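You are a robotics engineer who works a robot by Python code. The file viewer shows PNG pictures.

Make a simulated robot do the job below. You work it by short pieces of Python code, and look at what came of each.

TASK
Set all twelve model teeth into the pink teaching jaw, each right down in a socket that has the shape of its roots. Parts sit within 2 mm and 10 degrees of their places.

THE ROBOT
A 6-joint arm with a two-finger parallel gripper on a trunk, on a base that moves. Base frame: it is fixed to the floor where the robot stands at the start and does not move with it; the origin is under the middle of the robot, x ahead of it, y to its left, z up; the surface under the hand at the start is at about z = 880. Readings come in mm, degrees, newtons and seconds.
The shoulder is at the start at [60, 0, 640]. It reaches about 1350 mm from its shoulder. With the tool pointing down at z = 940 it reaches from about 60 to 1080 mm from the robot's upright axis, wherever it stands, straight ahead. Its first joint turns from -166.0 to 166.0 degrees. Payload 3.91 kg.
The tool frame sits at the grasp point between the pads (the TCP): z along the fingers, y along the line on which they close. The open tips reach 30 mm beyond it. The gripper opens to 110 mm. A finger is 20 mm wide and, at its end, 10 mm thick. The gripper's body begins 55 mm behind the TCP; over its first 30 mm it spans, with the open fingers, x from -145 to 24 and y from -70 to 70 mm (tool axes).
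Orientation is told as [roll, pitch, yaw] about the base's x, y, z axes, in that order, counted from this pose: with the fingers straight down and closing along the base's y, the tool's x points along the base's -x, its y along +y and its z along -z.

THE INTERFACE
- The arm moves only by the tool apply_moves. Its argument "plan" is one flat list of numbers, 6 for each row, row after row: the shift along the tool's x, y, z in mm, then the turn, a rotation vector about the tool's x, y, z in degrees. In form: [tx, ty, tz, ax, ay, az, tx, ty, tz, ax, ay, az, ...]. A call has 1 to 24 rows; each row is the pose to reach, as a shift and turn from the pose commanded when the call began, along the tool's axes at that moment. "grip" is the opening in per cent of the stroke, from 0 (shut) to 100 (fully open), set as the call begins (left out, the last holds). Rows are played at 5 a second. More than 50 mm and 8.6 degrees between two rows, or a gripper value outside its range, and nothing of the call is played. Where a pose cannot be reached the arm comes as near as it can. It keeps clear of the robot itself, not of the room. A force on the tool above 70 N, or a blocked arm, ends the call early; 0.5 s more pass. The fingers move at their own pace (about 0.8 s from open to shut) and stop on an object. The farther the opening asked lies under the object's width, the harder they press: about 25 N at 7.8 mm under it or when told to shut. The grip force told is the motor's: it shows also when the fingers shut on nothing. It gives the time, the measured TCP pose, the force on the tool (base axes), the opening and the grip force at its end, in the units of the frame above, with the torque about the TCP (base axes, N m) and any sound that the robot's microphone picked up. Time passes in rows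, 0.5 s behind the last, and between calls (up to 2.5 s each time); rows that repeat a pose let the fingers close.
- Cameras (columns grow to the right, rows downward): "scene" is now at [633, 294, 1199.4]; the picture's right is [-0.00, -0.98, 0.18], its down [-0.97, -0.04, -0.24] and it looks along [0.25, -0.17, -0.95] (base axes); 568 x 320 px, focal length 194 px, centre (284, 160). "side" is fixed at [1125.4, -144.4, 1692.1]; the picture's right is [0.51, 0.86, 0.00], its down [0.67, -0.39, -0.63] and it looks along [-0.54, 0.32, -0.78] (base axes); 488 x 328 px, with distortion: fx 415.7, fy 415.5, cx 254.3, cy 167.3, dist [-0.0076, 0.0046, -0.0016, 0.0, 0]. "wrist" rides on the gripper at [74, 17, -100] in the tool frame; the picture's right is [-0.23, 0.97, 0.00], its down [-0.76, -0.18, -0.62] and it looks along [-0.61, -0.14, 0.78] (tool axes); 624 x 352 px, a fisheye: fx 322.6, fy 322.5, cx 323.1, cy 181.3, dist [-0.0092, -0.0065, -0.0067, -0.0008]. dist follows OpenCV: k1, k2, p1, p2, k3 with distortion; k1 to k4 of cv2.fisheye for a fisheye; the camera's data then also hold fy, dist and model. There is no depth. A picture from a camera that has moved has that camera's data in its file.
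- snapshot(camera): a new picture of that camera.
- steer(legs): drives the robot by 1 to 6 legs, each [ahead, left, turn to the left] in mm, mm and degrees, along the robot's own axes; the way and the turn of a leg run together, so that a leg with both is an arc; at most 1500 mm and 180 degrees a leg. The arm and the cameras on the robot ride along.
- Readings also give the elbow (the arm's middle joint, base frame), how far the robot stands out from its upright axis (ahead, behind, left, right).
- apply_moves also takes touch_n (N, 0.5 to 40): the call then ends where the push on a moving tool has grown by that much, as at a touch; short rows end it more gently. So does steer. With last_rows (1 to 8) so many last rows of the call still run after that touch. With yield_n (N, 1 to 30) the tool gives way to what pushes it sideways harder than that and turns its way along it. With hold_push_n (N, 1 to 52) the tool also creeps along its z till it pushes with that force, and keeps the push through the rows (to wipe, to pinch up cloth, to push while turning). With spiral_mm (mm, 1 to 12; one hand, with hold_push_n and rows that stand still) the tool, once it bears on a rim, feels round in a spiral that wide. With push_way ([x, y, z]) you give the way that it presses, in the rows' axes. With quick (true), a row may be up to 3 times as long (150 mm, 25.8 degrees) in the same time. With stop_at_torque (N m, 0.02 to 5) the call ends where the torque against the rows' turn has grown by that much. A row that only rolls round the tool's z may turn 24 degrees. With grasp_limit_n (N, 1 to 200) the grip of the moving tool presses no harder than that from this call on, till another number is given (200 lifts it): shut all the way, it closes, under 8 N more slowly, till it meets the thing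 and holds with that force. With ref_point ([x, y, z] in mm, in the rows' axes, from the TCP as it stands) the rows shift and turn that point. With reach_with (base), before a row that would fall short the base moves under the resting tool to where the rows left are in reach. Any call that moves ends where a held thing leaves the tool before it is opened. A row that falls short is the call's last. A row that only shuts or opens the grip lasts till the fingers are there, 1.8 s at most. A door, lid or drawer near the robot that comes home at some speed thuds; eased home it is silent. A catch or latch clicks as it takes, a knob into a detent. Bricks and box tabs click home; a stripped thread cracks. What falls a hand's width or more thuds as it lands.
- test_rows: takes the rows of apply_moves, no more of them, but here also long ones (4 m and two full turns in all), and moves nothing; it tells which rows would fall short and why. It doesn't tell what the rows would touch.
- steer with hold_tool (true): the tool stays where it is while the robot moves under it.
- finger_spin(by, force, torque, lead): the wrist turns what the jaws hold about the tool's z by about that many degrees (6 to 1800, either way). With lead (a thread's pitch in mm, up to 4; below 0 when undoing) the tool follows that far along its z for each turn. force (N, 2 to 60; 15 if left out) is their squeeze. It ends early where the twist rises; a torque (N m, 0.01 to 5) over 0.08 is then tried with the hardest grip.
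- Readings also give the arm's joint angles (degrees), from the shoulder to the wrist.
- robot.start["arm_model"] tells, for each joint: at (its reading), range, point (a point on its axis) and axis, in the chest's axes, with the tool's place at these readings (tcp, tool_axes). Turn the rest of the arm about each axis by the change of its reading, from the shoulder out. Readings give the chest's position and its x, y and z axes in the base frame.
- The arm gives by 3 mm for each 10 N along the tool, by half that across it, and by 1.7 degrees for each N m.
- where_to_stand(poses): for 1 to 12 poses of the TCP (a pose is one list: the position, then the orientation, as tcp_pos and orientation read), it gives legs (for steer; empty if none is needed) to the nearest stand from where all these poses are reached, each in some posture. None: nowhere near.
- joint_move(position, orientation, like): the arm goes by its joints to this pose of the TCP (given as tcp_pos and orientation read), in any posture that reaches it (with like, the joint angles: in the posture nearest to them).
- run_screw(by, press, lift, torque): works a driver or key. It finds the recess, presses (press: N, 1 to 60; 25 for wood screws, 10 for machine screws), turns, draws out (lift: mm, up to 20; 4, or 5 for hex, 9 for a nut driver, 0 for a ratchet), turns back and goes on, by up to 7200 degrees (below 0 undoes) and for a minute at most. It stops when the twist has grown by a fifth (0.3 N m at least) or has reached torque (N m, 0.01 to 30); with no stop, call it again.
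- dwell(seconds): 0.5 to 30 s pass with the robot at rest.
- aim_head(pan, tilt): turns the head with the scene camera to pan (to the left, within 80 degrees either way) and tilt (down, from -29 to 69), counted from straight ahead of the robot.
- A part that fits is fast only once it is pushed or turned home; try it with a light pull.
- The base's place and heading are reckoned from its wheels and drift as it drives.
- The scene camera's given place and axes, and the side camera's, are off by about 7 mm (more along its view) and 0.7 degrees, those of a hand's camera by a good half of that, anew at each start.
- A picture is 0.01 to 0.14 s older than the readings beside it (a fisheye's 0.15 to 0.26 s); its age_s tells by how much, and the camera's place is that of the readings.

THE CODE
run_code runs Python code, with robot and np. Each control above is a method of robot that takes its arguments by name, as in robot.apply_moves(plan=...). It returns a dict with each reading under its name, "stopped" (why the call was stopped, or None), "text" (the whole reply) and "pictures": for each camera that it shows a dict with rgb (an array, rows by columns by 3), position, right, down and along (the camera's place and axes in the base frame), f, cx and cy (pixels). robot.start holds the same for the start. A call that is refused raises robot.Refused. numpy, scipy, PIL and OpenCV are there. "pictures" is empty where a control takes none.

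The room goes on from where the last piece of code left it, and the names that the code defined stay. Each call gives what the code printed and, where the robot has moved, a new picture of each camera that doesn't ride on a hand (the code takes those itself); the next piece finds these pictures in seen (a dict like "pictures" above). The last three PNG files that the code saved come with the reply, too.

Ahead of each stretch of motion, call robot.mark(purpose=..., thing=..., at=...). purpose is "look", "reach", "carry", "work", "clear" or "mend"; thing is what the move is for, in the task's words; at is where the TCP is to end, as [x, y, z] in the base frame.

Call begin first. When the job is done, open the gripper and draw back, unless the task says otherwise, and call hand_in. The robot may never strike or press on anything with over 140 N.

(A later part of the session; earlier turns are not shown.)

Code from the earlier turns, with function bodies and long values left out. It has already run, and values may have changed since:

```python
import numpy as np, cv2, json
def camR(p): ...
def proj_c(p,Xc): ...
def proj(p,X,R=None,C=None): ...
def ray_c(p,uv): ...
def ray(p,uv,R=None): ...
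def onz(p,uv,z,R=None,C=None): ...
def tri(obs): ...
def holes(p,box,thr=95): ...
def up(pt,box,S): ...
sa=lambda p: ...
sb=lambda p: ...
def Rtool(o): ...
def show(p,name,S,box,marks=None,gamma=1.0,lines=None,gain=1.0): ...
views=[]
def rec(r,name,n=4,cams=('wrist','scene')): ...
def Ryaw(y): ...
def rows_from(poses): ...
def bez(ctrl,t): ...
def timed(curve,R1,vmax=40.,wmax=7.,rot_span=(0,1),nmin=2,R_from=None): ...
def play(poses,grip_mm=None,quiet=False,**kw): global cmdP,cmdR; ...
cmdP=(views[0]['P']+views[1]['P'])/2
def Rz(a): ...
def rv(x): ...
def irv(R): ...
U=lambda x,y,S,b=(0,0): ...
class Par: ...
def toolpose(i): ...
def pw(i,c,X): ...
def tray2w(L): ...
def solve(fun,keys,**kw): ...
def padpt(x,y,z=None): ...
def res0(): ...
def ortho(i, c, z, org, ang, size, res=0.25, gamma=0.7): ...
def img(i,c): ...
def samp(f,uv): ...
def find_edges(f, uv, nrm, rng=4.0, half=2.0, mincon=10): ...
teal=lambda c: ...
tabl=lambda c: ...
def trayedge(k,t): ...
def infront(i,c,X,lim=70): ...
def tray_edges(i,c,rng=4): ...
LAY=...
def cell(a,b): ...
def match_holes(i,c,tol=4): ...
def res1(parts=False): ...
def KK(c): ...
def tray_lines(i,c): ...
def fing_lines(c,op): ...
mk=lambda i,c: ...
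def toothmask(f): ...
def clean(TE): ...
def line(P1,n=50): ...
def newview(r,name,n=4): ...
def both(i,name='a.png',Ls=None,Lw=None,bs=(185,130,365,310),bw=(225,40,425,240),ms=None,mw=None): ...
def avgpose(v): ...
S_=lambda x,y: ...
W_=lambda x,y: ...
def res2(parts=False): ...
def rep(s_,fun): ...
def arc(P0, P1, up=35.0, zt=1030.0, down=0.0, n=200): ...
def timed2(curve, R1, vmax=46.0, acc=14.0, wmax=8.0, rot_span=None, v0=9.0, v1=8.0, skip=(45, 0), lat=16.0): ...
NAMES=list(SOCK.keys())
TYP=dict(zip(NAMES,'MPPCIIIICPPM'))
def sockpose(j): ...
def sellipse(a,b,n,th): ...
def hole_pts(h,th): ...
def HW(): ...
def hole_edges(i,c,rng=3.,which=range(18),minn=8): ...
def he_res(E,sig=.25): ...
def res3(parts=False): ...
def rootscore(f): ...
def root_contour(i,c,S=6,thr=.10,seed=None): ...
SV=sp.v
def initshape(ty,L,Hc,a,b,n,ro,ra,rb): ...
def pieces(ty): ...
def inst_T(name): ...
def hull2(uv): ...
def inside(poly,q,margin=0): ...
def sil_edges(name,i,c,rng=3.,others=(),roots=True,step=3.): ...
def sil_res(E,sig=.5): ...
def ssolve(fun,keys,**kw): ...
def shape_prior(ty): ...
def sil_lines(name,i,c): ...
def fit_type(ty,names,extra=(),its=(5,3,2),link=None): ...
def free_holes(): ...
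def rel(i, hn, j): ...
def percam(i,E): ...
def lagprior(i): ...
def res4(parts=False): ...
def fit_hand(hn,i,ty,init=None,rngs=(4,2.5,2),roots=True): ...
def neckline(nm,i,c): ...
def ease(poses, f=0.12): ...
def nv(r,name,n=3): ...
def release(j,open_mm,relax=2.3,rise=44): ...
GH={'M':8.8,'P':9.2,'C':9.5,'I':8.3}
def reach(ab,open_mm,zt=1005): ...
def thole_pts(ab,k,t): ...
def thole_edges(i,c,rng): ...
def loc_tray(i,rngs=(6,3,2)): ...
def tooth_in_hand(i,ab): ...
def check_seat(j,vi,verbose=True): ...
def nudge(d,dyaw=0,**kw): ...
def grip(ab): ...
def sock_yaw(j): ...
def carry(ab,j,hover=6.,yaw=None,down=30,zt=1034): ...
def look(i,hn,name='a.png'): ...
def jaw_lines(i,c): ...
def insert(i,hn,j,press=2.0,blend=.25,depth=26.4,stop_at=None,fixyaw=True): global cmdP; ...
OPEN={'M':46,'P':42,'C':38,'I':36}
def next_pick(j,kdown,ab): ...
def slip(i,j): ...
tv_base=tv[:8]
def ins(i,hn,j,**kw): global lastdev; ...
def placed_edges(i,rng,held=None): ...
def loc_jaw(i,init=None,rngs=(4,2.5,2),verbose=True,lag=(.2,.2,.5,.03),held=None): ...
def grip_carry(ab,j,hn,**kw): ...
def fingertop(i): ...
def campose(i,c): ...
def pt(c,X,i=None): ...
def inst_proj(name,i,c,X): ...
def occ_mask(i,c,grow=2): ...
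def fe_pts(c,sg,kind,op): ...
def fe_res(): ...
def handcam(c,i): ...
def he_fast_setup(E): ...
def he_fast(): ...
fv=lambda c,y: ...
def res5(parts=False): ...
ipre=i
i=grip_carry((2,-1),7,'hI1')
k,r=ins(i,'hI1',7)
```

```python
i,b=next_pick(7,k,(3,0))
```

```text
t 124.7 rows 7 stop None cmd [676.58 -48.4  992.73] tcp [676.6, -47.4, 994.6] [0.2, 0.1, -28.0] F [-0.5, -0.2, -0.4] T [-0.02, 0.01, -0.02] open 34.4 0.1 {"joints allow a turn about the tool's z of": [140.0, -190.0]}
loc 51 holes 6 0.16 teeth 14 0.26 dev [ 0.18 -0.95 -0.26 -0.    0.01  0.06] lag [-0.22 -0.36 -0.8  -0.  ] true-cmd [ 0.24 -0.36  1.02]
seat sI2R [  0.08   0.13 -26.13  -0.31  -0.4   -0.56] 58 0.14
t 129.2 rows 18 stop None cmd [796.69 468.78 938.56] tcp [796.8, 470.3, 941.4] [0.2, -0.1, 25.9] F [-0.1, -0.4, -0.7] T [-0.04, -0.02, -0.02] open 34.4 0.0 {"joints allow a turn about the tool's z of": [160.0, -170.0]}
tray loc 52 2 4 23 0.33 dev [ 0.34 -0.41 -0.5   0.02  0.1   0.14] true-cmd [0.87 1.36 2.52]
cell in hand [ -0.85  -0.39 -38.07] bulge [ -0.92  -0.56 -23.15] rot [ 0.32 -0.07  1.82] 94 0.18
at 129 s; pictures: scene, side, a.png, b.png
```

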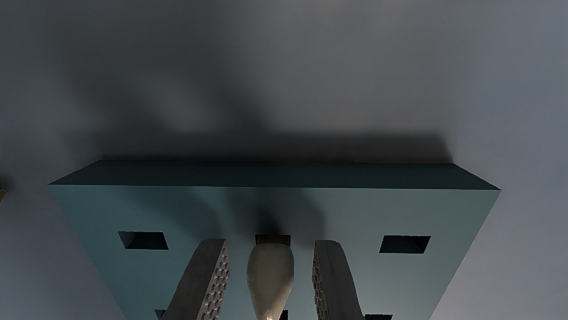

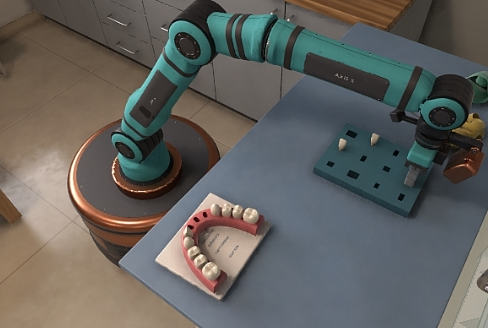

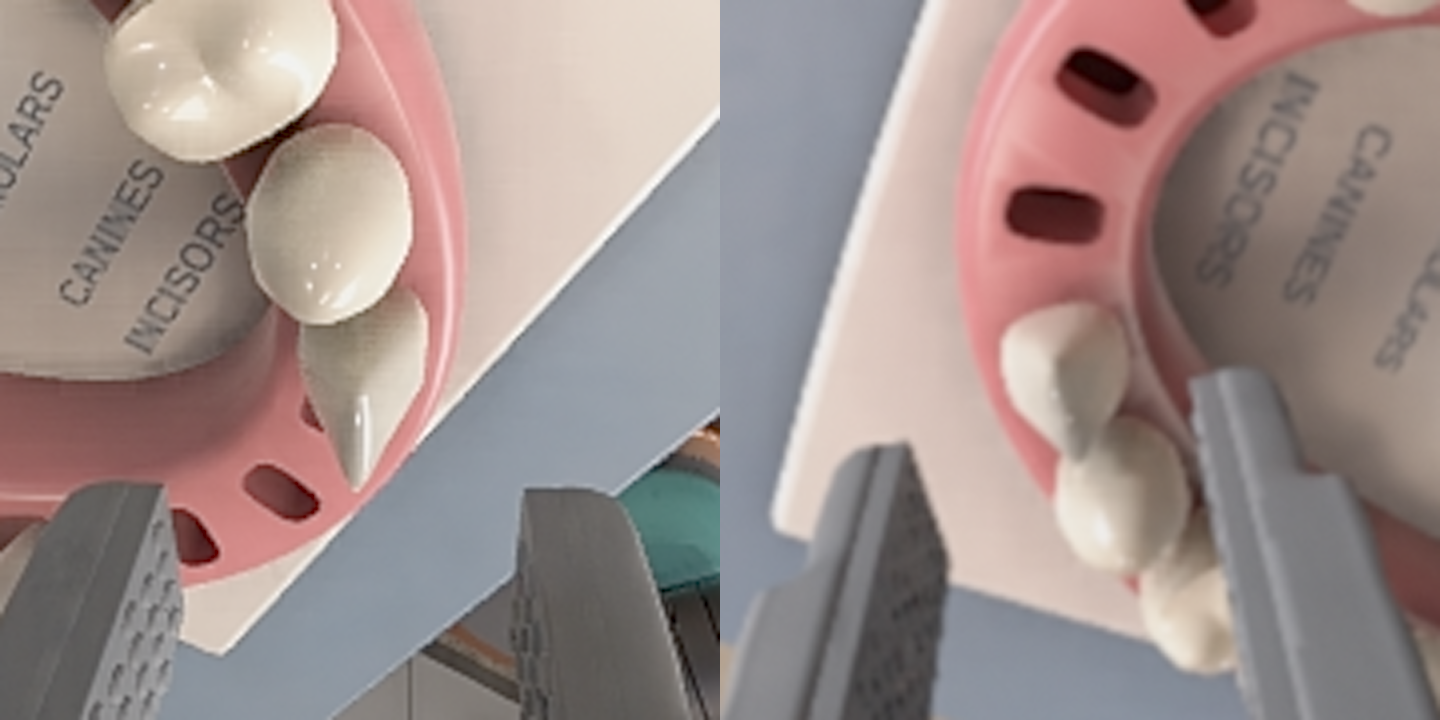

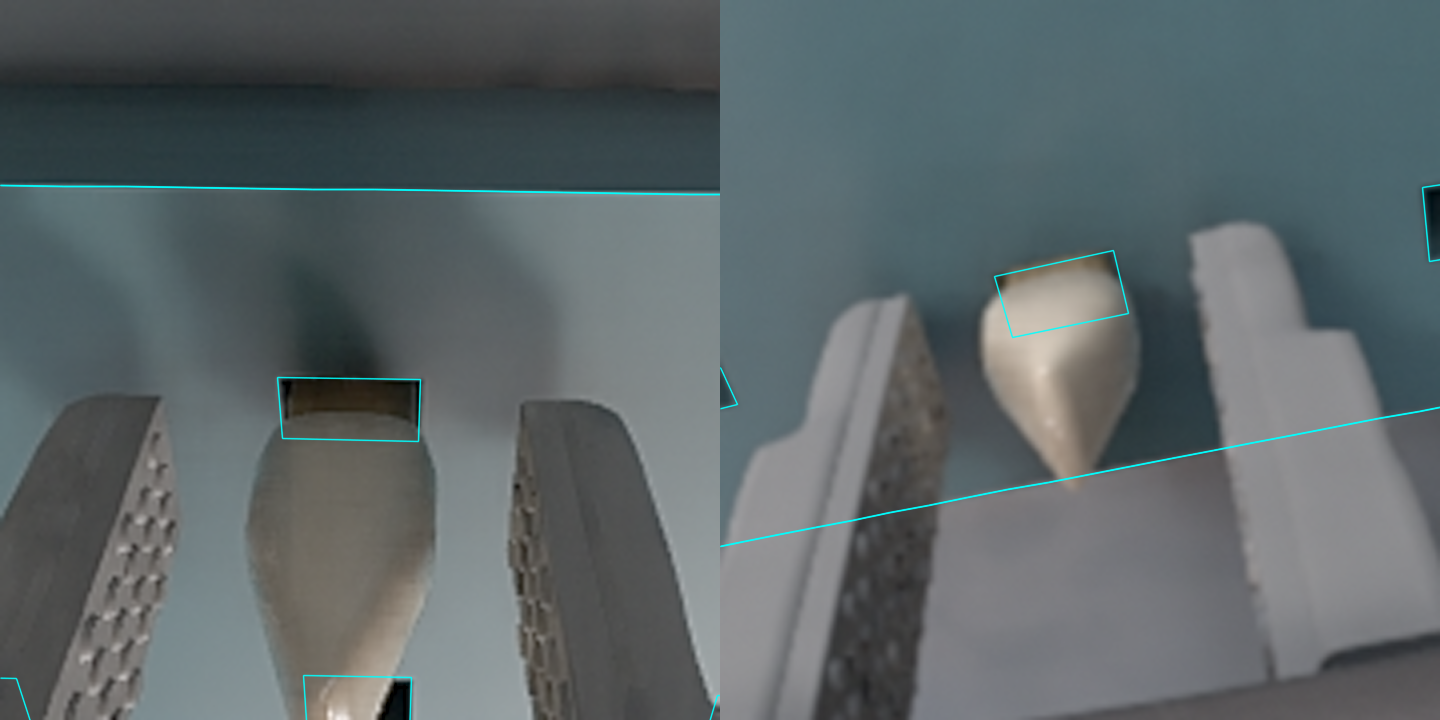

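```python
OFFJ=np.array([-.2,-.7,1.6])
i=grip_carry((3,0),6,'hI2')
```

```text
t 129.9 rows 1 stop None cmd [796.69 468.78 938.56] tcp [795.3, 468.7, 943.2] [0.2, -0.1, 25.9] F [-0.8, -0.3, -0.4] T [-0.03, 0.01, 0.01] open 16.4 25.2 {'mean force': [-0.03, 0.15, 0.09], "joints allow a turn about the tool's z of": [160.0, -170.0]}
t 135.1 rows 20 stop None cmd [659.36 -34.99 984.55] tcp [659.7, -34.3, 987.4] [0.3, -0.3, -49.6] F [0.2, -0.1, -1.2] T [-0.02, 0.05, 0.02] open 16.4 25.1 {"joints allow a turn about the tool's z of": [120.0, -210.0]}
hand hI2 [ -0.19   0.28 -58.43   0.76  -0.42   2.49] 89 0.3
loc 54 holes 4 0.16 teeth 13 0.27 dev [ 0.31 -0.78 -0.83  0.03  0.03  0.05] lag [-0.3  -0.51  0.48  0.  ] true-cmd [-0.11 -0.76  1.4 ]
rel (array([0.02, 0.63, 6.37]), array([-0.21,  0.14, 32.25]), array([ 1.07, -0.53,  2.22]), np.float64(-49.279638983889924))
at 135 s; pictures: scene, side, a.png
```

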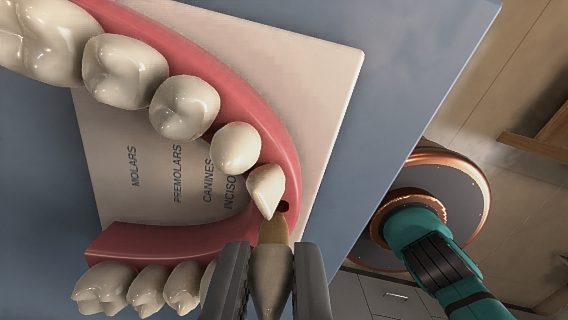

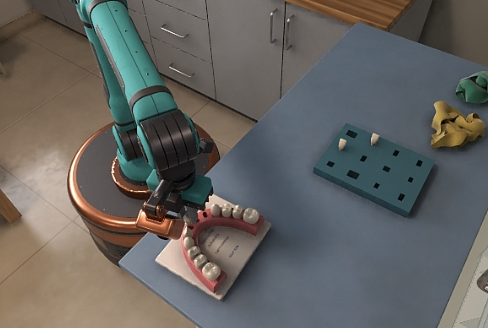

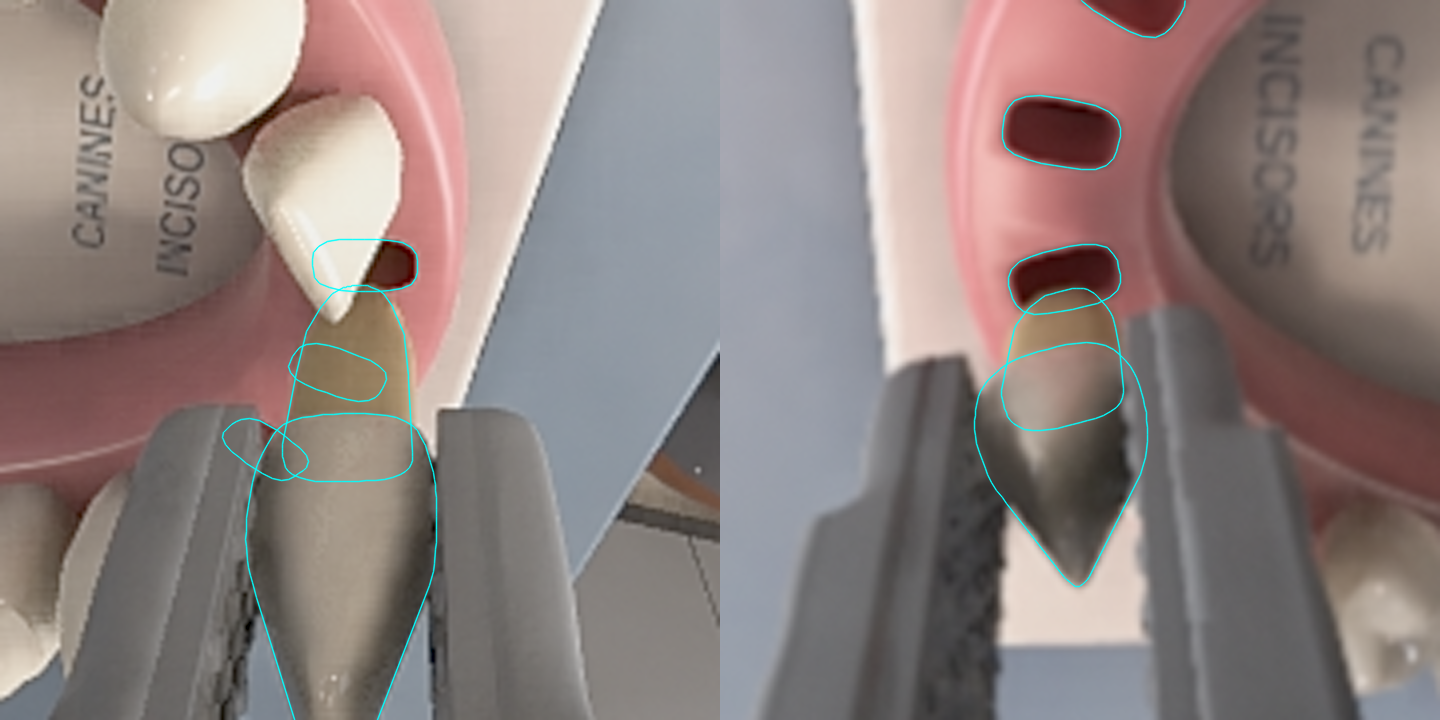

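```python
SV['hI2'][5]=.5; STEADY=np.array([-.05,-.3,2.3])
k,r=ins(i,'hI2',6)
```

```text
t 137.3 rows 10 stop None cmd [659.17 -35.64 948.87] tcp [659.6, -35.3, 953.9] [0.5, -0.3, -49.5] F [2.2, -0.4, 7.6] T [-0.01, -0.02, -0.01] open 16.4 24.6 {"joints allow a turn about the tool's z of": [120.0, -210.0]}
loc 55 holes 3 0.2 teeth 9 0.35 dev [ 0.43 -1.17 -0.58  0.22  0.05  0.07] lag [-0.26 -0.2   0.38 -0.  ] true-cmd [ 0.34 -0.41  4.25]
rel (array([  0.35,   0.82, -26.45]), array([ 0.14,  0.25, -0.57]), array([ 1.26, -0.45,  0.27])) slip [('scene', 0.62, [0.23, -0.43]), ('wrist', 0.78, [0.19, 0.32])]
at 137 s; pictures: scene, side, a.png
```

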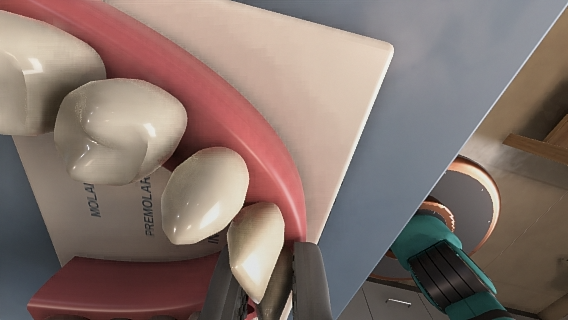

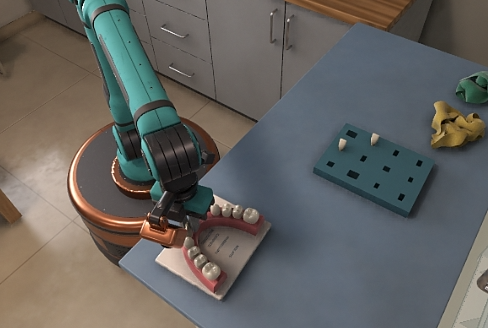

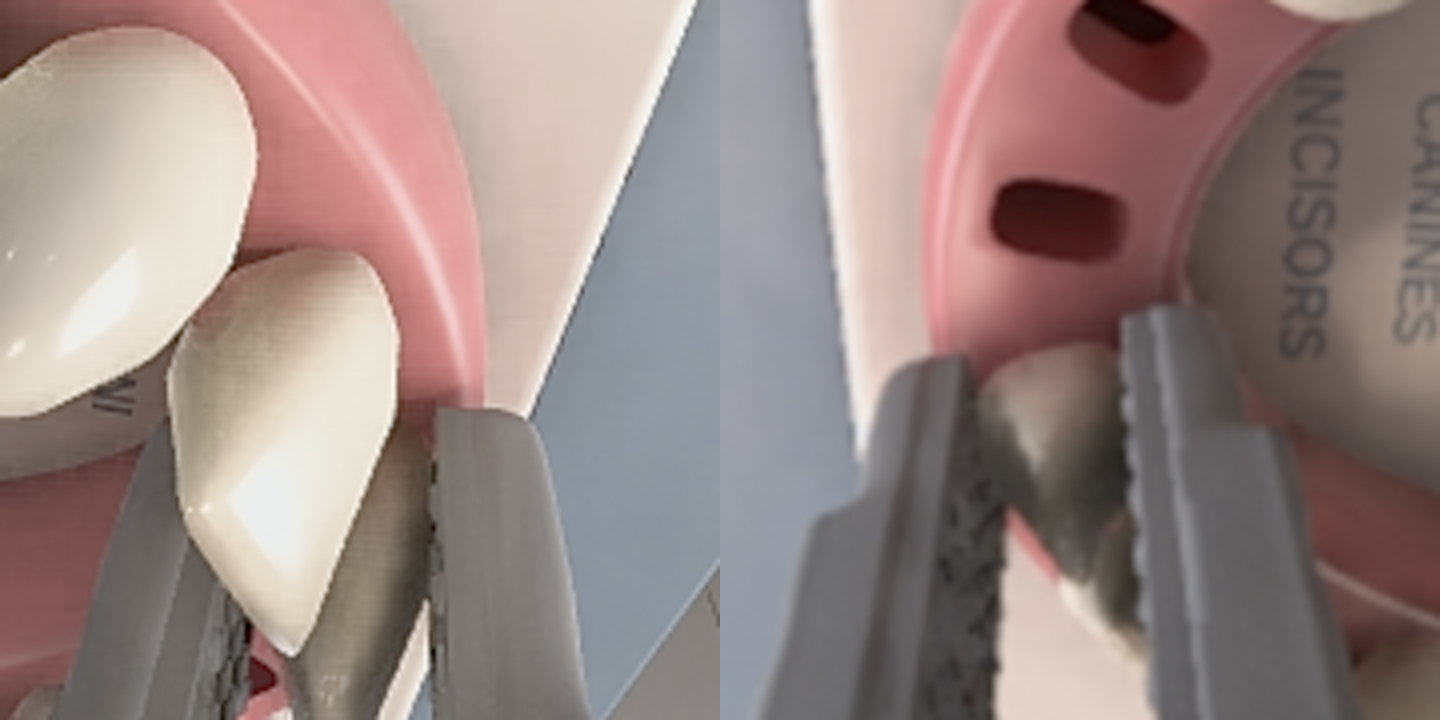

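```python
OFF=np.array([0.2,0.9,2.7])
i,b=next_pick(6,k,(1,1))
```

```text
t 139.1 rows 7 stop None cmd [659.17 -35.64 992.87] tcp [658.9, -35.7, 993.8] [0.3, 0.3, -49.5] F [0.4, -0.6, 0.7] T [0.0, 0.01, 0.0] open 34.4 0.1 {"joints allow a turn about the tool's z of": [120.0, -210.0]}
loc 56 holes 3 0.15 teeth 14 0.21 dev [ 0.53 -0.59  0.01 -0.01  0.01 -0.01] lag [-0.64 -0.11 -1.58 -0.  ] true-cmd [ 0.15 -1.15  0.93]
seat sI1R [  0.27  -0.04 -26.04   0.1    0.21   0.37] 60 0.14
t 143.4 rows 17 stop None cmd [662.25 469.9  938.71] tcp [662.3, 471.2, 941.9] [-0.1, -0.3, 25.8] F [0.3, -0.3, 0.2] T [0.0, 0.03, 0.02] open 34.4 0.0 {"joints allow a turn about the tool's z of": [160.0, -180.0]}
tray loc 57 3 4 40 0.32 dev [-0.17  0.29 -0.28 -0.01  0.07  0.17] true-cmd [-0.16  1.49  2.47]
cell in hand [ -0.09  -0.62 -38.17] bulge [ -0.11  -0.68 -23.21] rot [ 0.42 -0.08  1.52] 98 0.21
at 143 s; pictures: scene, side, a.png, b.png
```

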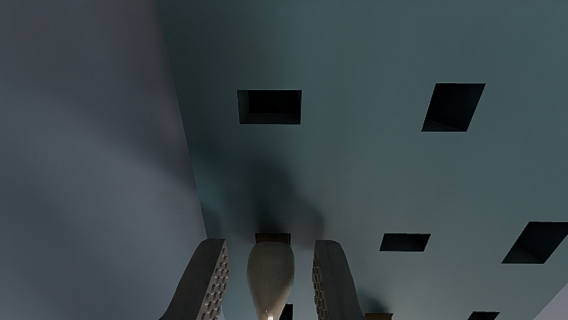

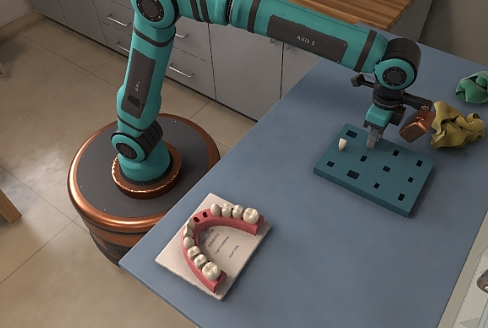

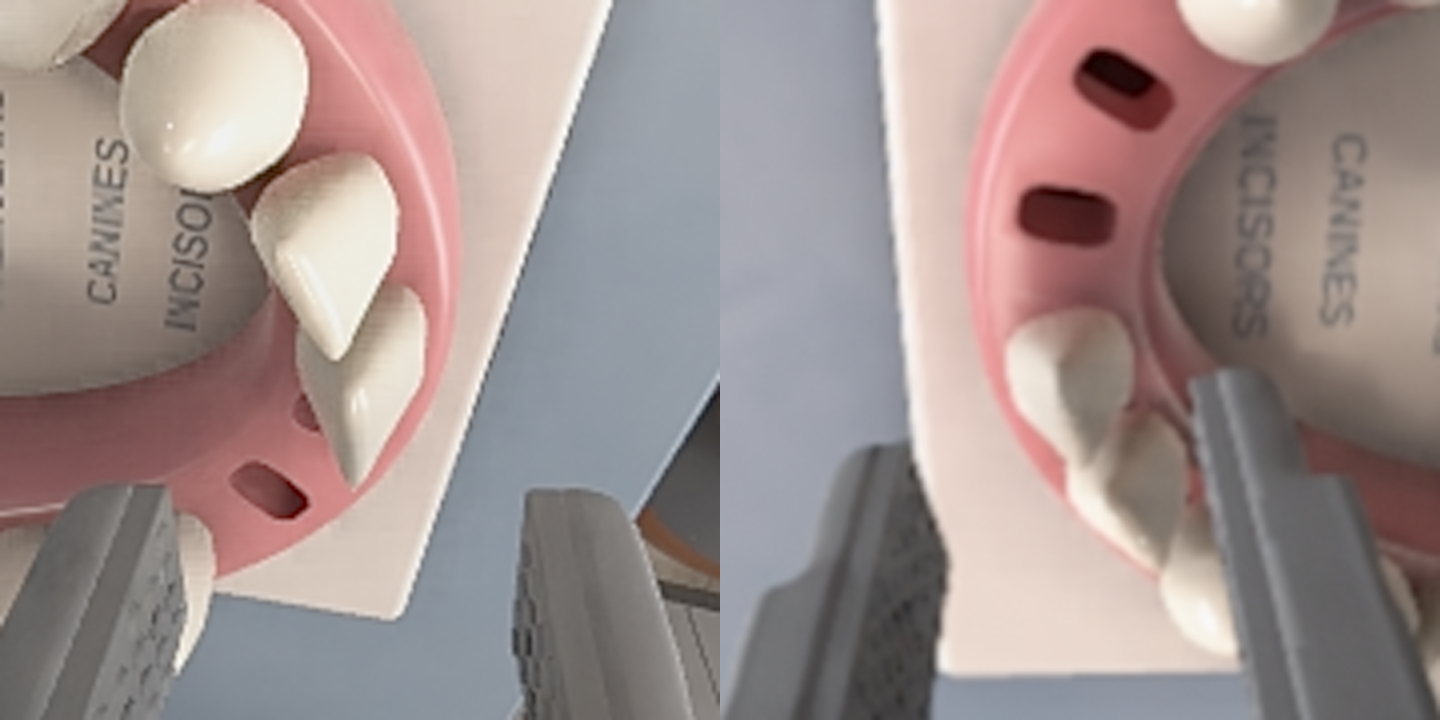

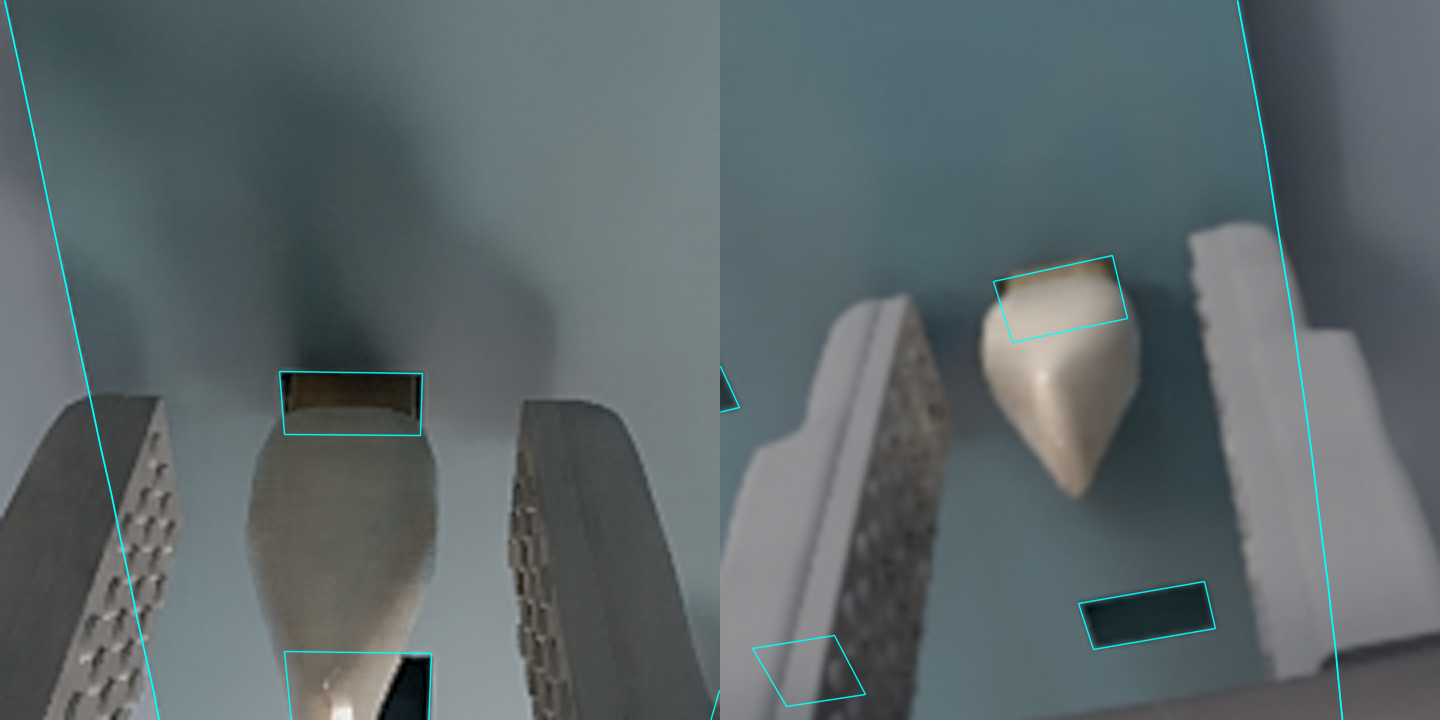

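```python
OFFJ=np.array([-.4,-1.3,1.9]); S0,a5=sockpose(5)
ps=ease(timed2(arc(cmdP,S0+[0,0,65]-OFFJ,up=55,zt=1034,down=30),Ryaw(a5),skip=(60,42),v1=4))
tr=robot.test_rows(plan=rows_from(ps)); print(len(ps),tr['text'])
if len(ps)<=24 and 'short' not in tr['text'].lower().replace('no row would fall short','').replace('no row falls short',''):
    lastdev=np.array([-.4,-1.6,-.4,0,0,0.])
    i=grip_carry((1,1),5,'hI3',yaw=a5)
```

```text
20 every row is in reach
t 144.0 rows 1 stop None cmd [662.25 469.9  938.71] tcp [661.8, 470.8, 942.2] [-0.1, -0.5, 25.7] F [0.7, -0.7, 0.0] T [-0.01, 0.0, -0.01] open 16.6 25.5 {'mean force': [0.06, -0.11, 0.3], "joints allow a turn about the tool's z of": [160.0, -180.0]}
t 148.5 rows 20 stop None cmd [649.38 -15.45 984.25] tcp [648.6, -16.2, 985.5] [-0.1, -0.1, 105.8] F [0.7, -0.2, 0.2] T [0.02, 0.02, -0.03] open 16.6 24.8 {"joints allow a turn about the tool's z of": [280.0, -60.0]}
hand hI3 [  0.57  -0.43 -58.9    0.25  -0.55   1.89] 97 0.31
loc 59 holes 3 0.27 teeth 16 0.25 dev [-0.07 -2.29 -0.03 -0.1  -0.05 -0.03] lag [ 0.22  0.32  0.79 -0.  ] true-cmd [-0.72 -2.68  0.97]
rel (array([-0.68,  0.08,  5.18]), array([-0.92,  0.04, 31.06]), array([ 0.08, -0.54,  1.78]), np.float64(105.83461385163031))
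at 149 s; pictures: scene, side, a.png
```

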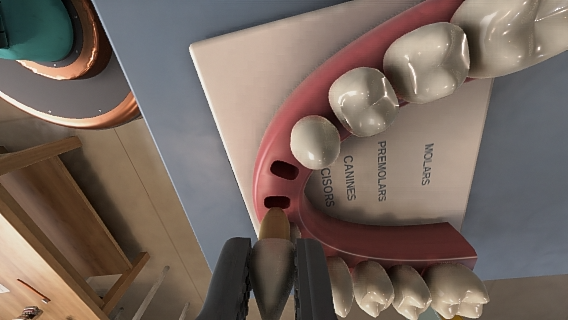

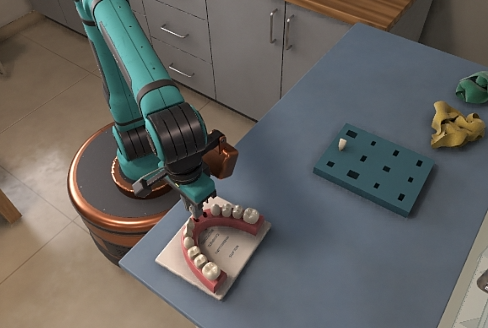

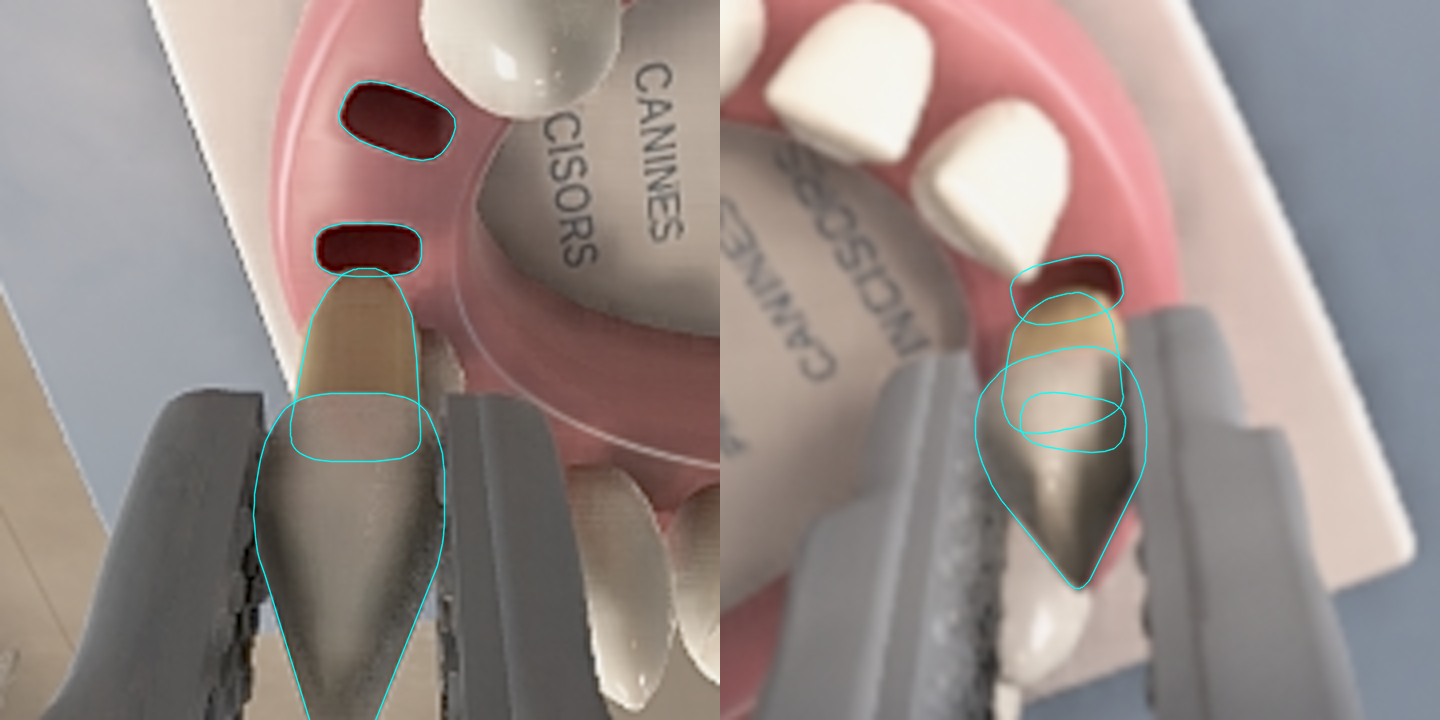

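```python
SV['hI3'][5]=.3; STEADY=np.array([-.35,-1.45,2.2])
k,r=ins(i,'hI3',5)
```

```text
t 150.7 rows 10 stop None cmd [648.93 -15.55 949.44] tcp [648.8, -15.9, 955.2] [-0.2, -0.2, 105.8] F [0.1, 0.9, 5.1] T [0.06, -0.01, 0.0] open 16.6 24.5 {"joints allow a turn about the tool's z of": [280.0, -60.0]}
loc 60 holes 2 0.47 teeth 12 0.29 dev [-0.3  -2.65 -0.66 -0.16 -0.09 -0.1 ] lag [0.18 0.5  0.36 0.04] true-cmd [-0.52 -2.73  4.04]
rel (array([ -0.75,   0.23, -26.56]), array([-1.  ,  0.25, -0.68]), array([-0.04, -0.54,  0.12])) slip [('scene', 0.5, [-0.91, -2.16]), ('wrist', 0.77, [-0.19, 0.29])]
at 151 s; pictures: scene, side, a.png
```

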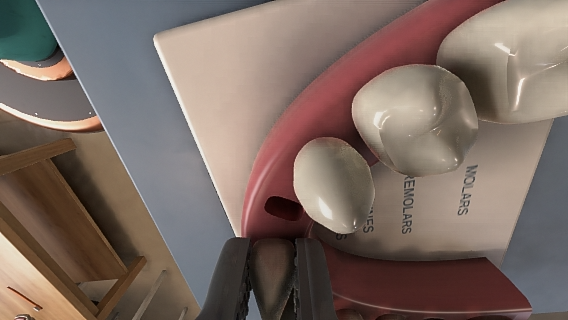

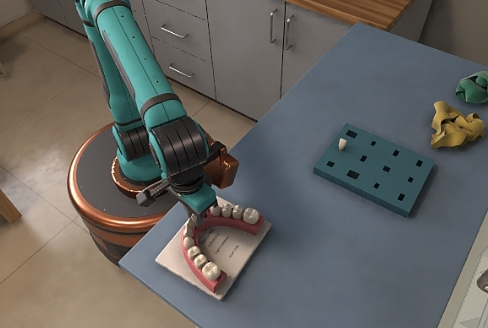

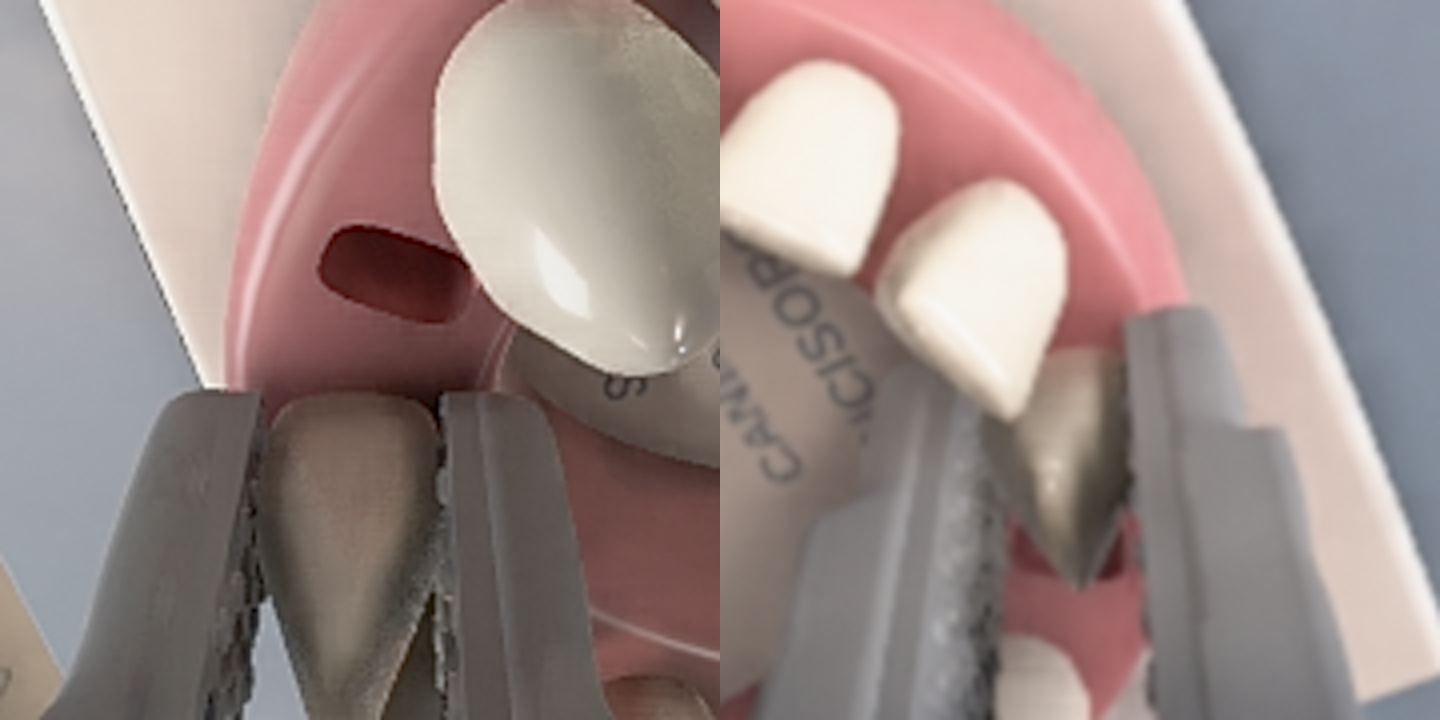

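```python
OFF=np.array([0.3,1.0,2.7])
i,b=next_pick(5,k,(0,0))
```

```text
t 153.0 rows 7 stop None cmd [648.93 -15.55 993.44] tcp [649.3, -14.6, 995.5] [-0.2, -0.3, 105.8] F [-0.2, -0.1, 0.1] T [0.0, 0.0, -0.02] open 34.3 0.0 {"joints allow a turn about the tool's z of": [280.0, -60.0]}
loc 61 holes 2 0.18 teeth 17 0.26 dev [-0.28 -2.68 -0.53 -0.02 -0.04 -0.02] lag [0.   0.39 0.6  0.  ] true-cmd [ 0.36 -2.54  1.47]
seat sI1L [ -0.42   0.15 -26.14  -0.21  -0.12   1.31] 56 0.16
t 157.3 rows 17 stop None cmd [634.53 389.38 938.71] tcp [634.1, 390.6, 942.5] [-0.1, -0.2, 26.3] F [1.1, -0.6, 0.1] T [0.02, -0.01, 0.01] open 34.3 0.1 {"joints allow a turn about the tool's z of": [160.0, -180.0]}
tray loc 62 2 5 35 0.26 dev [-0.1  -0.07 -0.45  0.01  0.07  0.08] true-cmd [-0.34  1.27  2.46]
cell in hand [  0.45  -0.44 -38.16] bulge [  0.42  -0.43 -23.33] rot [0.22 0.   0.54] 95 0.23
at 157 s; pictures: scene, side, a.png, b.png
```

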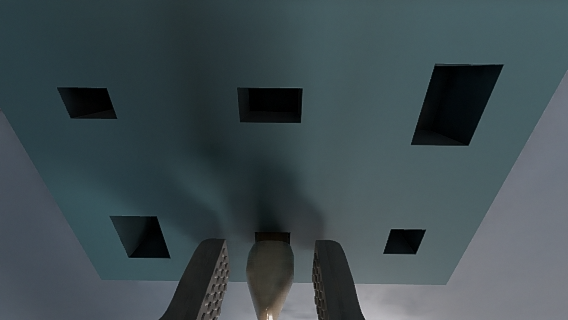

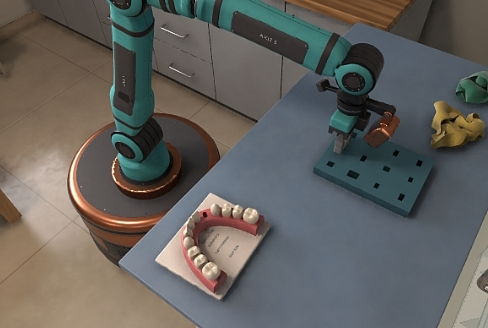

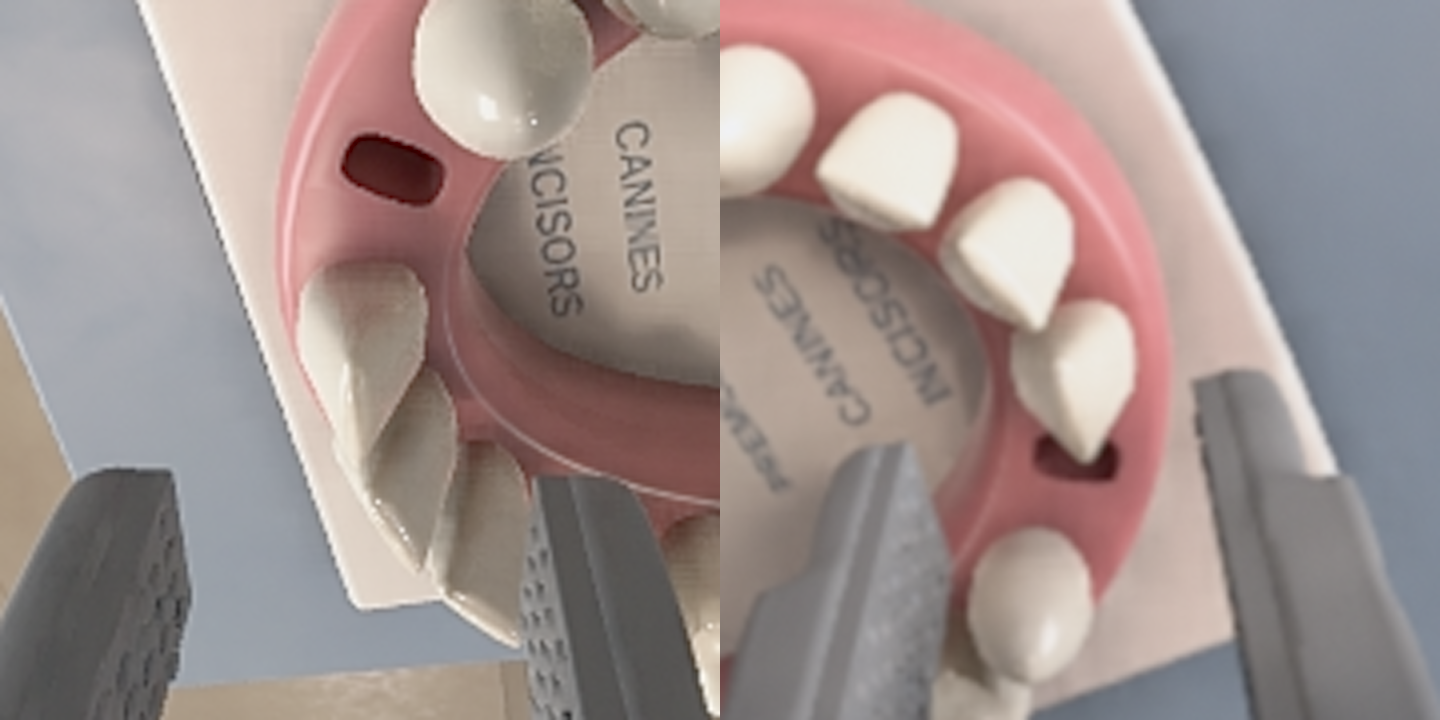

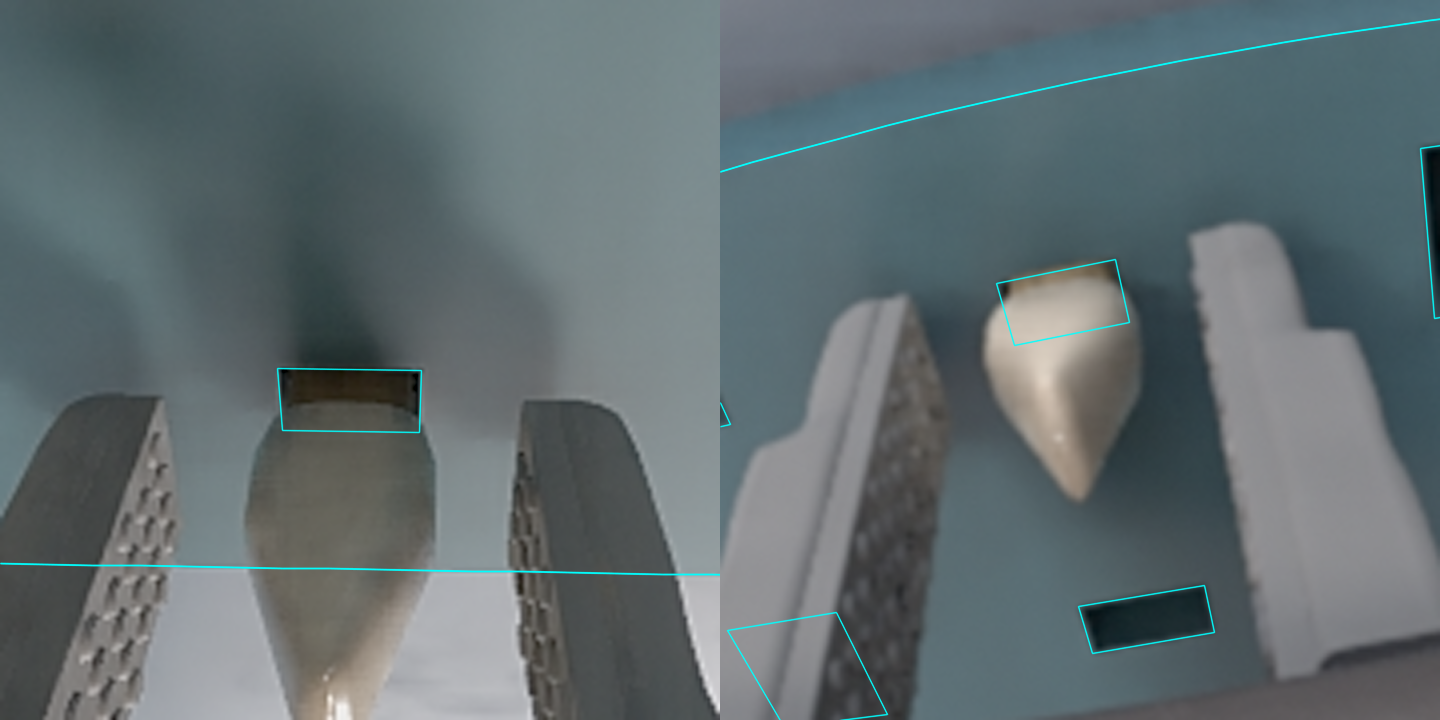

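```python
OFFJ=np.array([-.5,-2.0,1.5]); lastdev=np.array([-.3,-2.2,-.4,0,0,0.])
i=grip_carry((0,0),4,'hI4')
```

```text
t 157.9 rows 1 stop None cmd [634.53 389.38 938.71] tcp [634.1, 389.1, 941.5] [-0.2, 0.0, 25.9] F [-0.5, 0.0, 0.1] T [0.02, -0.03, 0.04] open 16.2 24.9 {'mean force': [-0.2, 0.13, 0.45], "joints allow a turn about the tool's z of": [160.0, -180.0]}
t 162.2 rows 17 stop None cmd [647.7    6.65 984.65] tcp [648.4, 6.1, 987.4] [0.1, -0.2, 83.4] F [-0.5, 1.1, -0.1] T [-0.01, 0.01, 0.0] open 16.2 25.4 {"joints allow a turn about the tool's z of": [250.0, -90.0]}
hand hI4 [  1.05  -0.8  -58.5   -0.55  -0.94   1.13] 86 0.29
loc 64 holes 2 0.24 teeth 18 0.22 dev [-0.18 -2.1  -0.62 -0.17  0.02 -0.01] lag [0.06 0.23 0.67 0.  ] true-cmd [-0.05 -2.32  1.67]
rel (array([ 0.87, -1.23,  6.68]), array([ 0.4 , -1.01, 32.55]), array([-0.49, -1.02,  0.95]), np.float64(83.5419525319917))
at 162 s; pictures: scene, side, a.png
```

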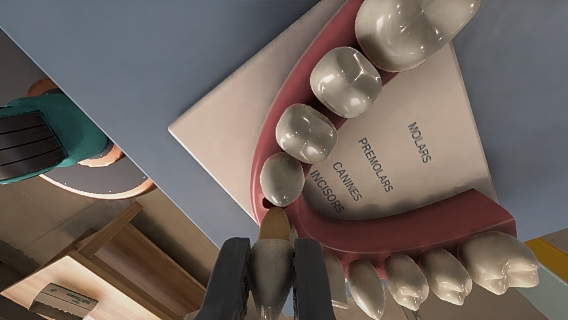

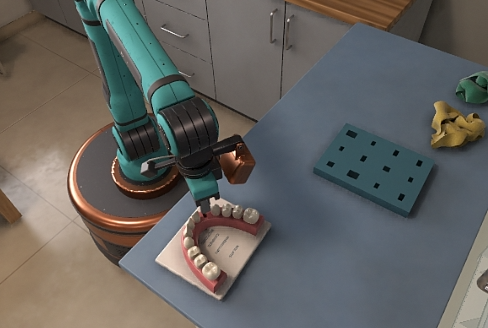

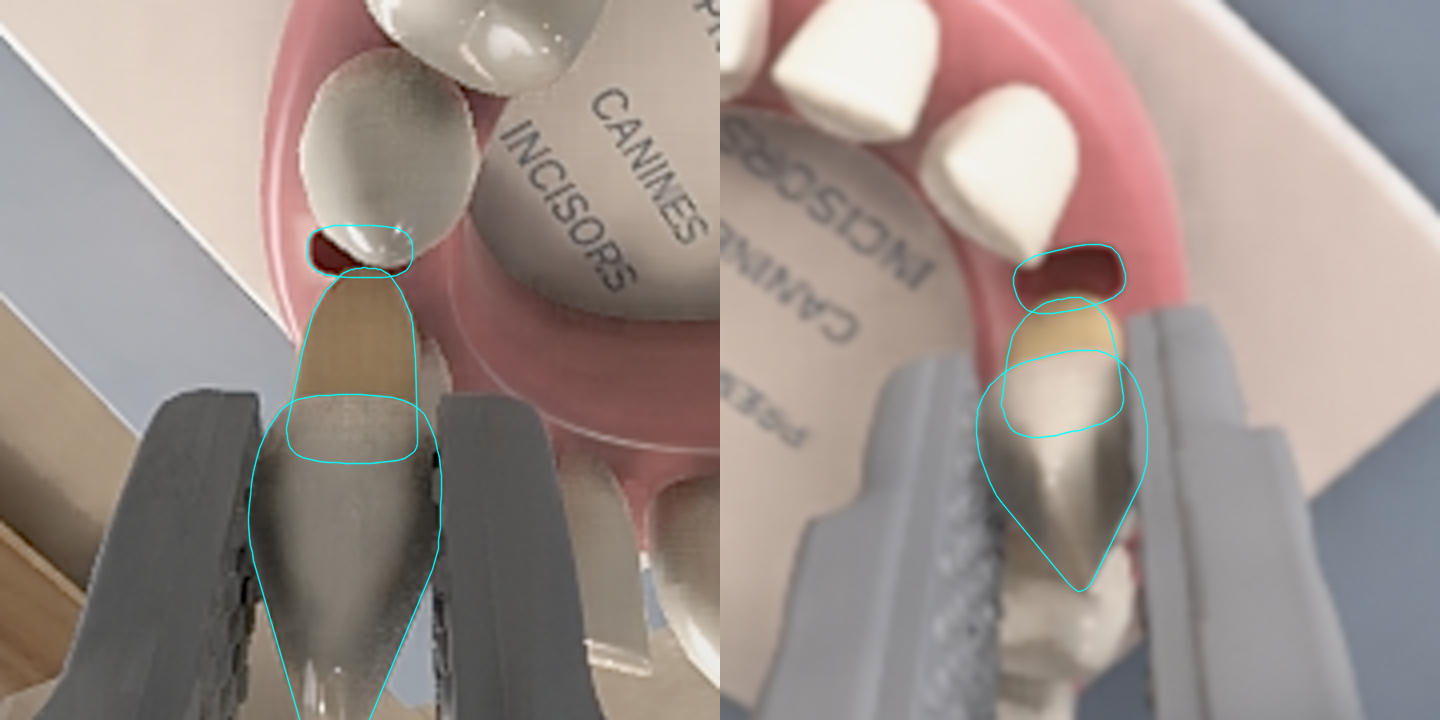

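```python
SV['hI4'][5]=.1; STEADY=np.array([-.3,-2.05,2.2])
k,r=ins(i,'hI4',4)
```

```text
t 164.4 rows 10 stop None cmd [646.75   6.01 949.04] tcp [646.8, 5.9, 954.0] [0.0, -0.1, 83.4] F [0.6, -0.4, 8.4] T [-0.05, 0.03, 0.02] open 16.2 25.1 {"joints allow a turn about the tool's z of": [250.0, -90.0]}
loc 65 holes 0 None teeth 14 0.26 dev [-0.54 -2.22 -0.24  0.02  0.04 -0.03] lag [0.22 0.39 0.63 0.01] true-cmd [-0.25 -1.94  3.86]
rel (array([  0.56,  -0.14, -26.74]), array([ 0.06,  0.09, -0.87]), array([-0.51, -1.11, -0.09])) slip [('scene', 0.28, [-0.47, -1.93]), ('wrist', 0.79, [-0.18, -0.34])]
at 164 s; pictures: scene, side, a.png
```

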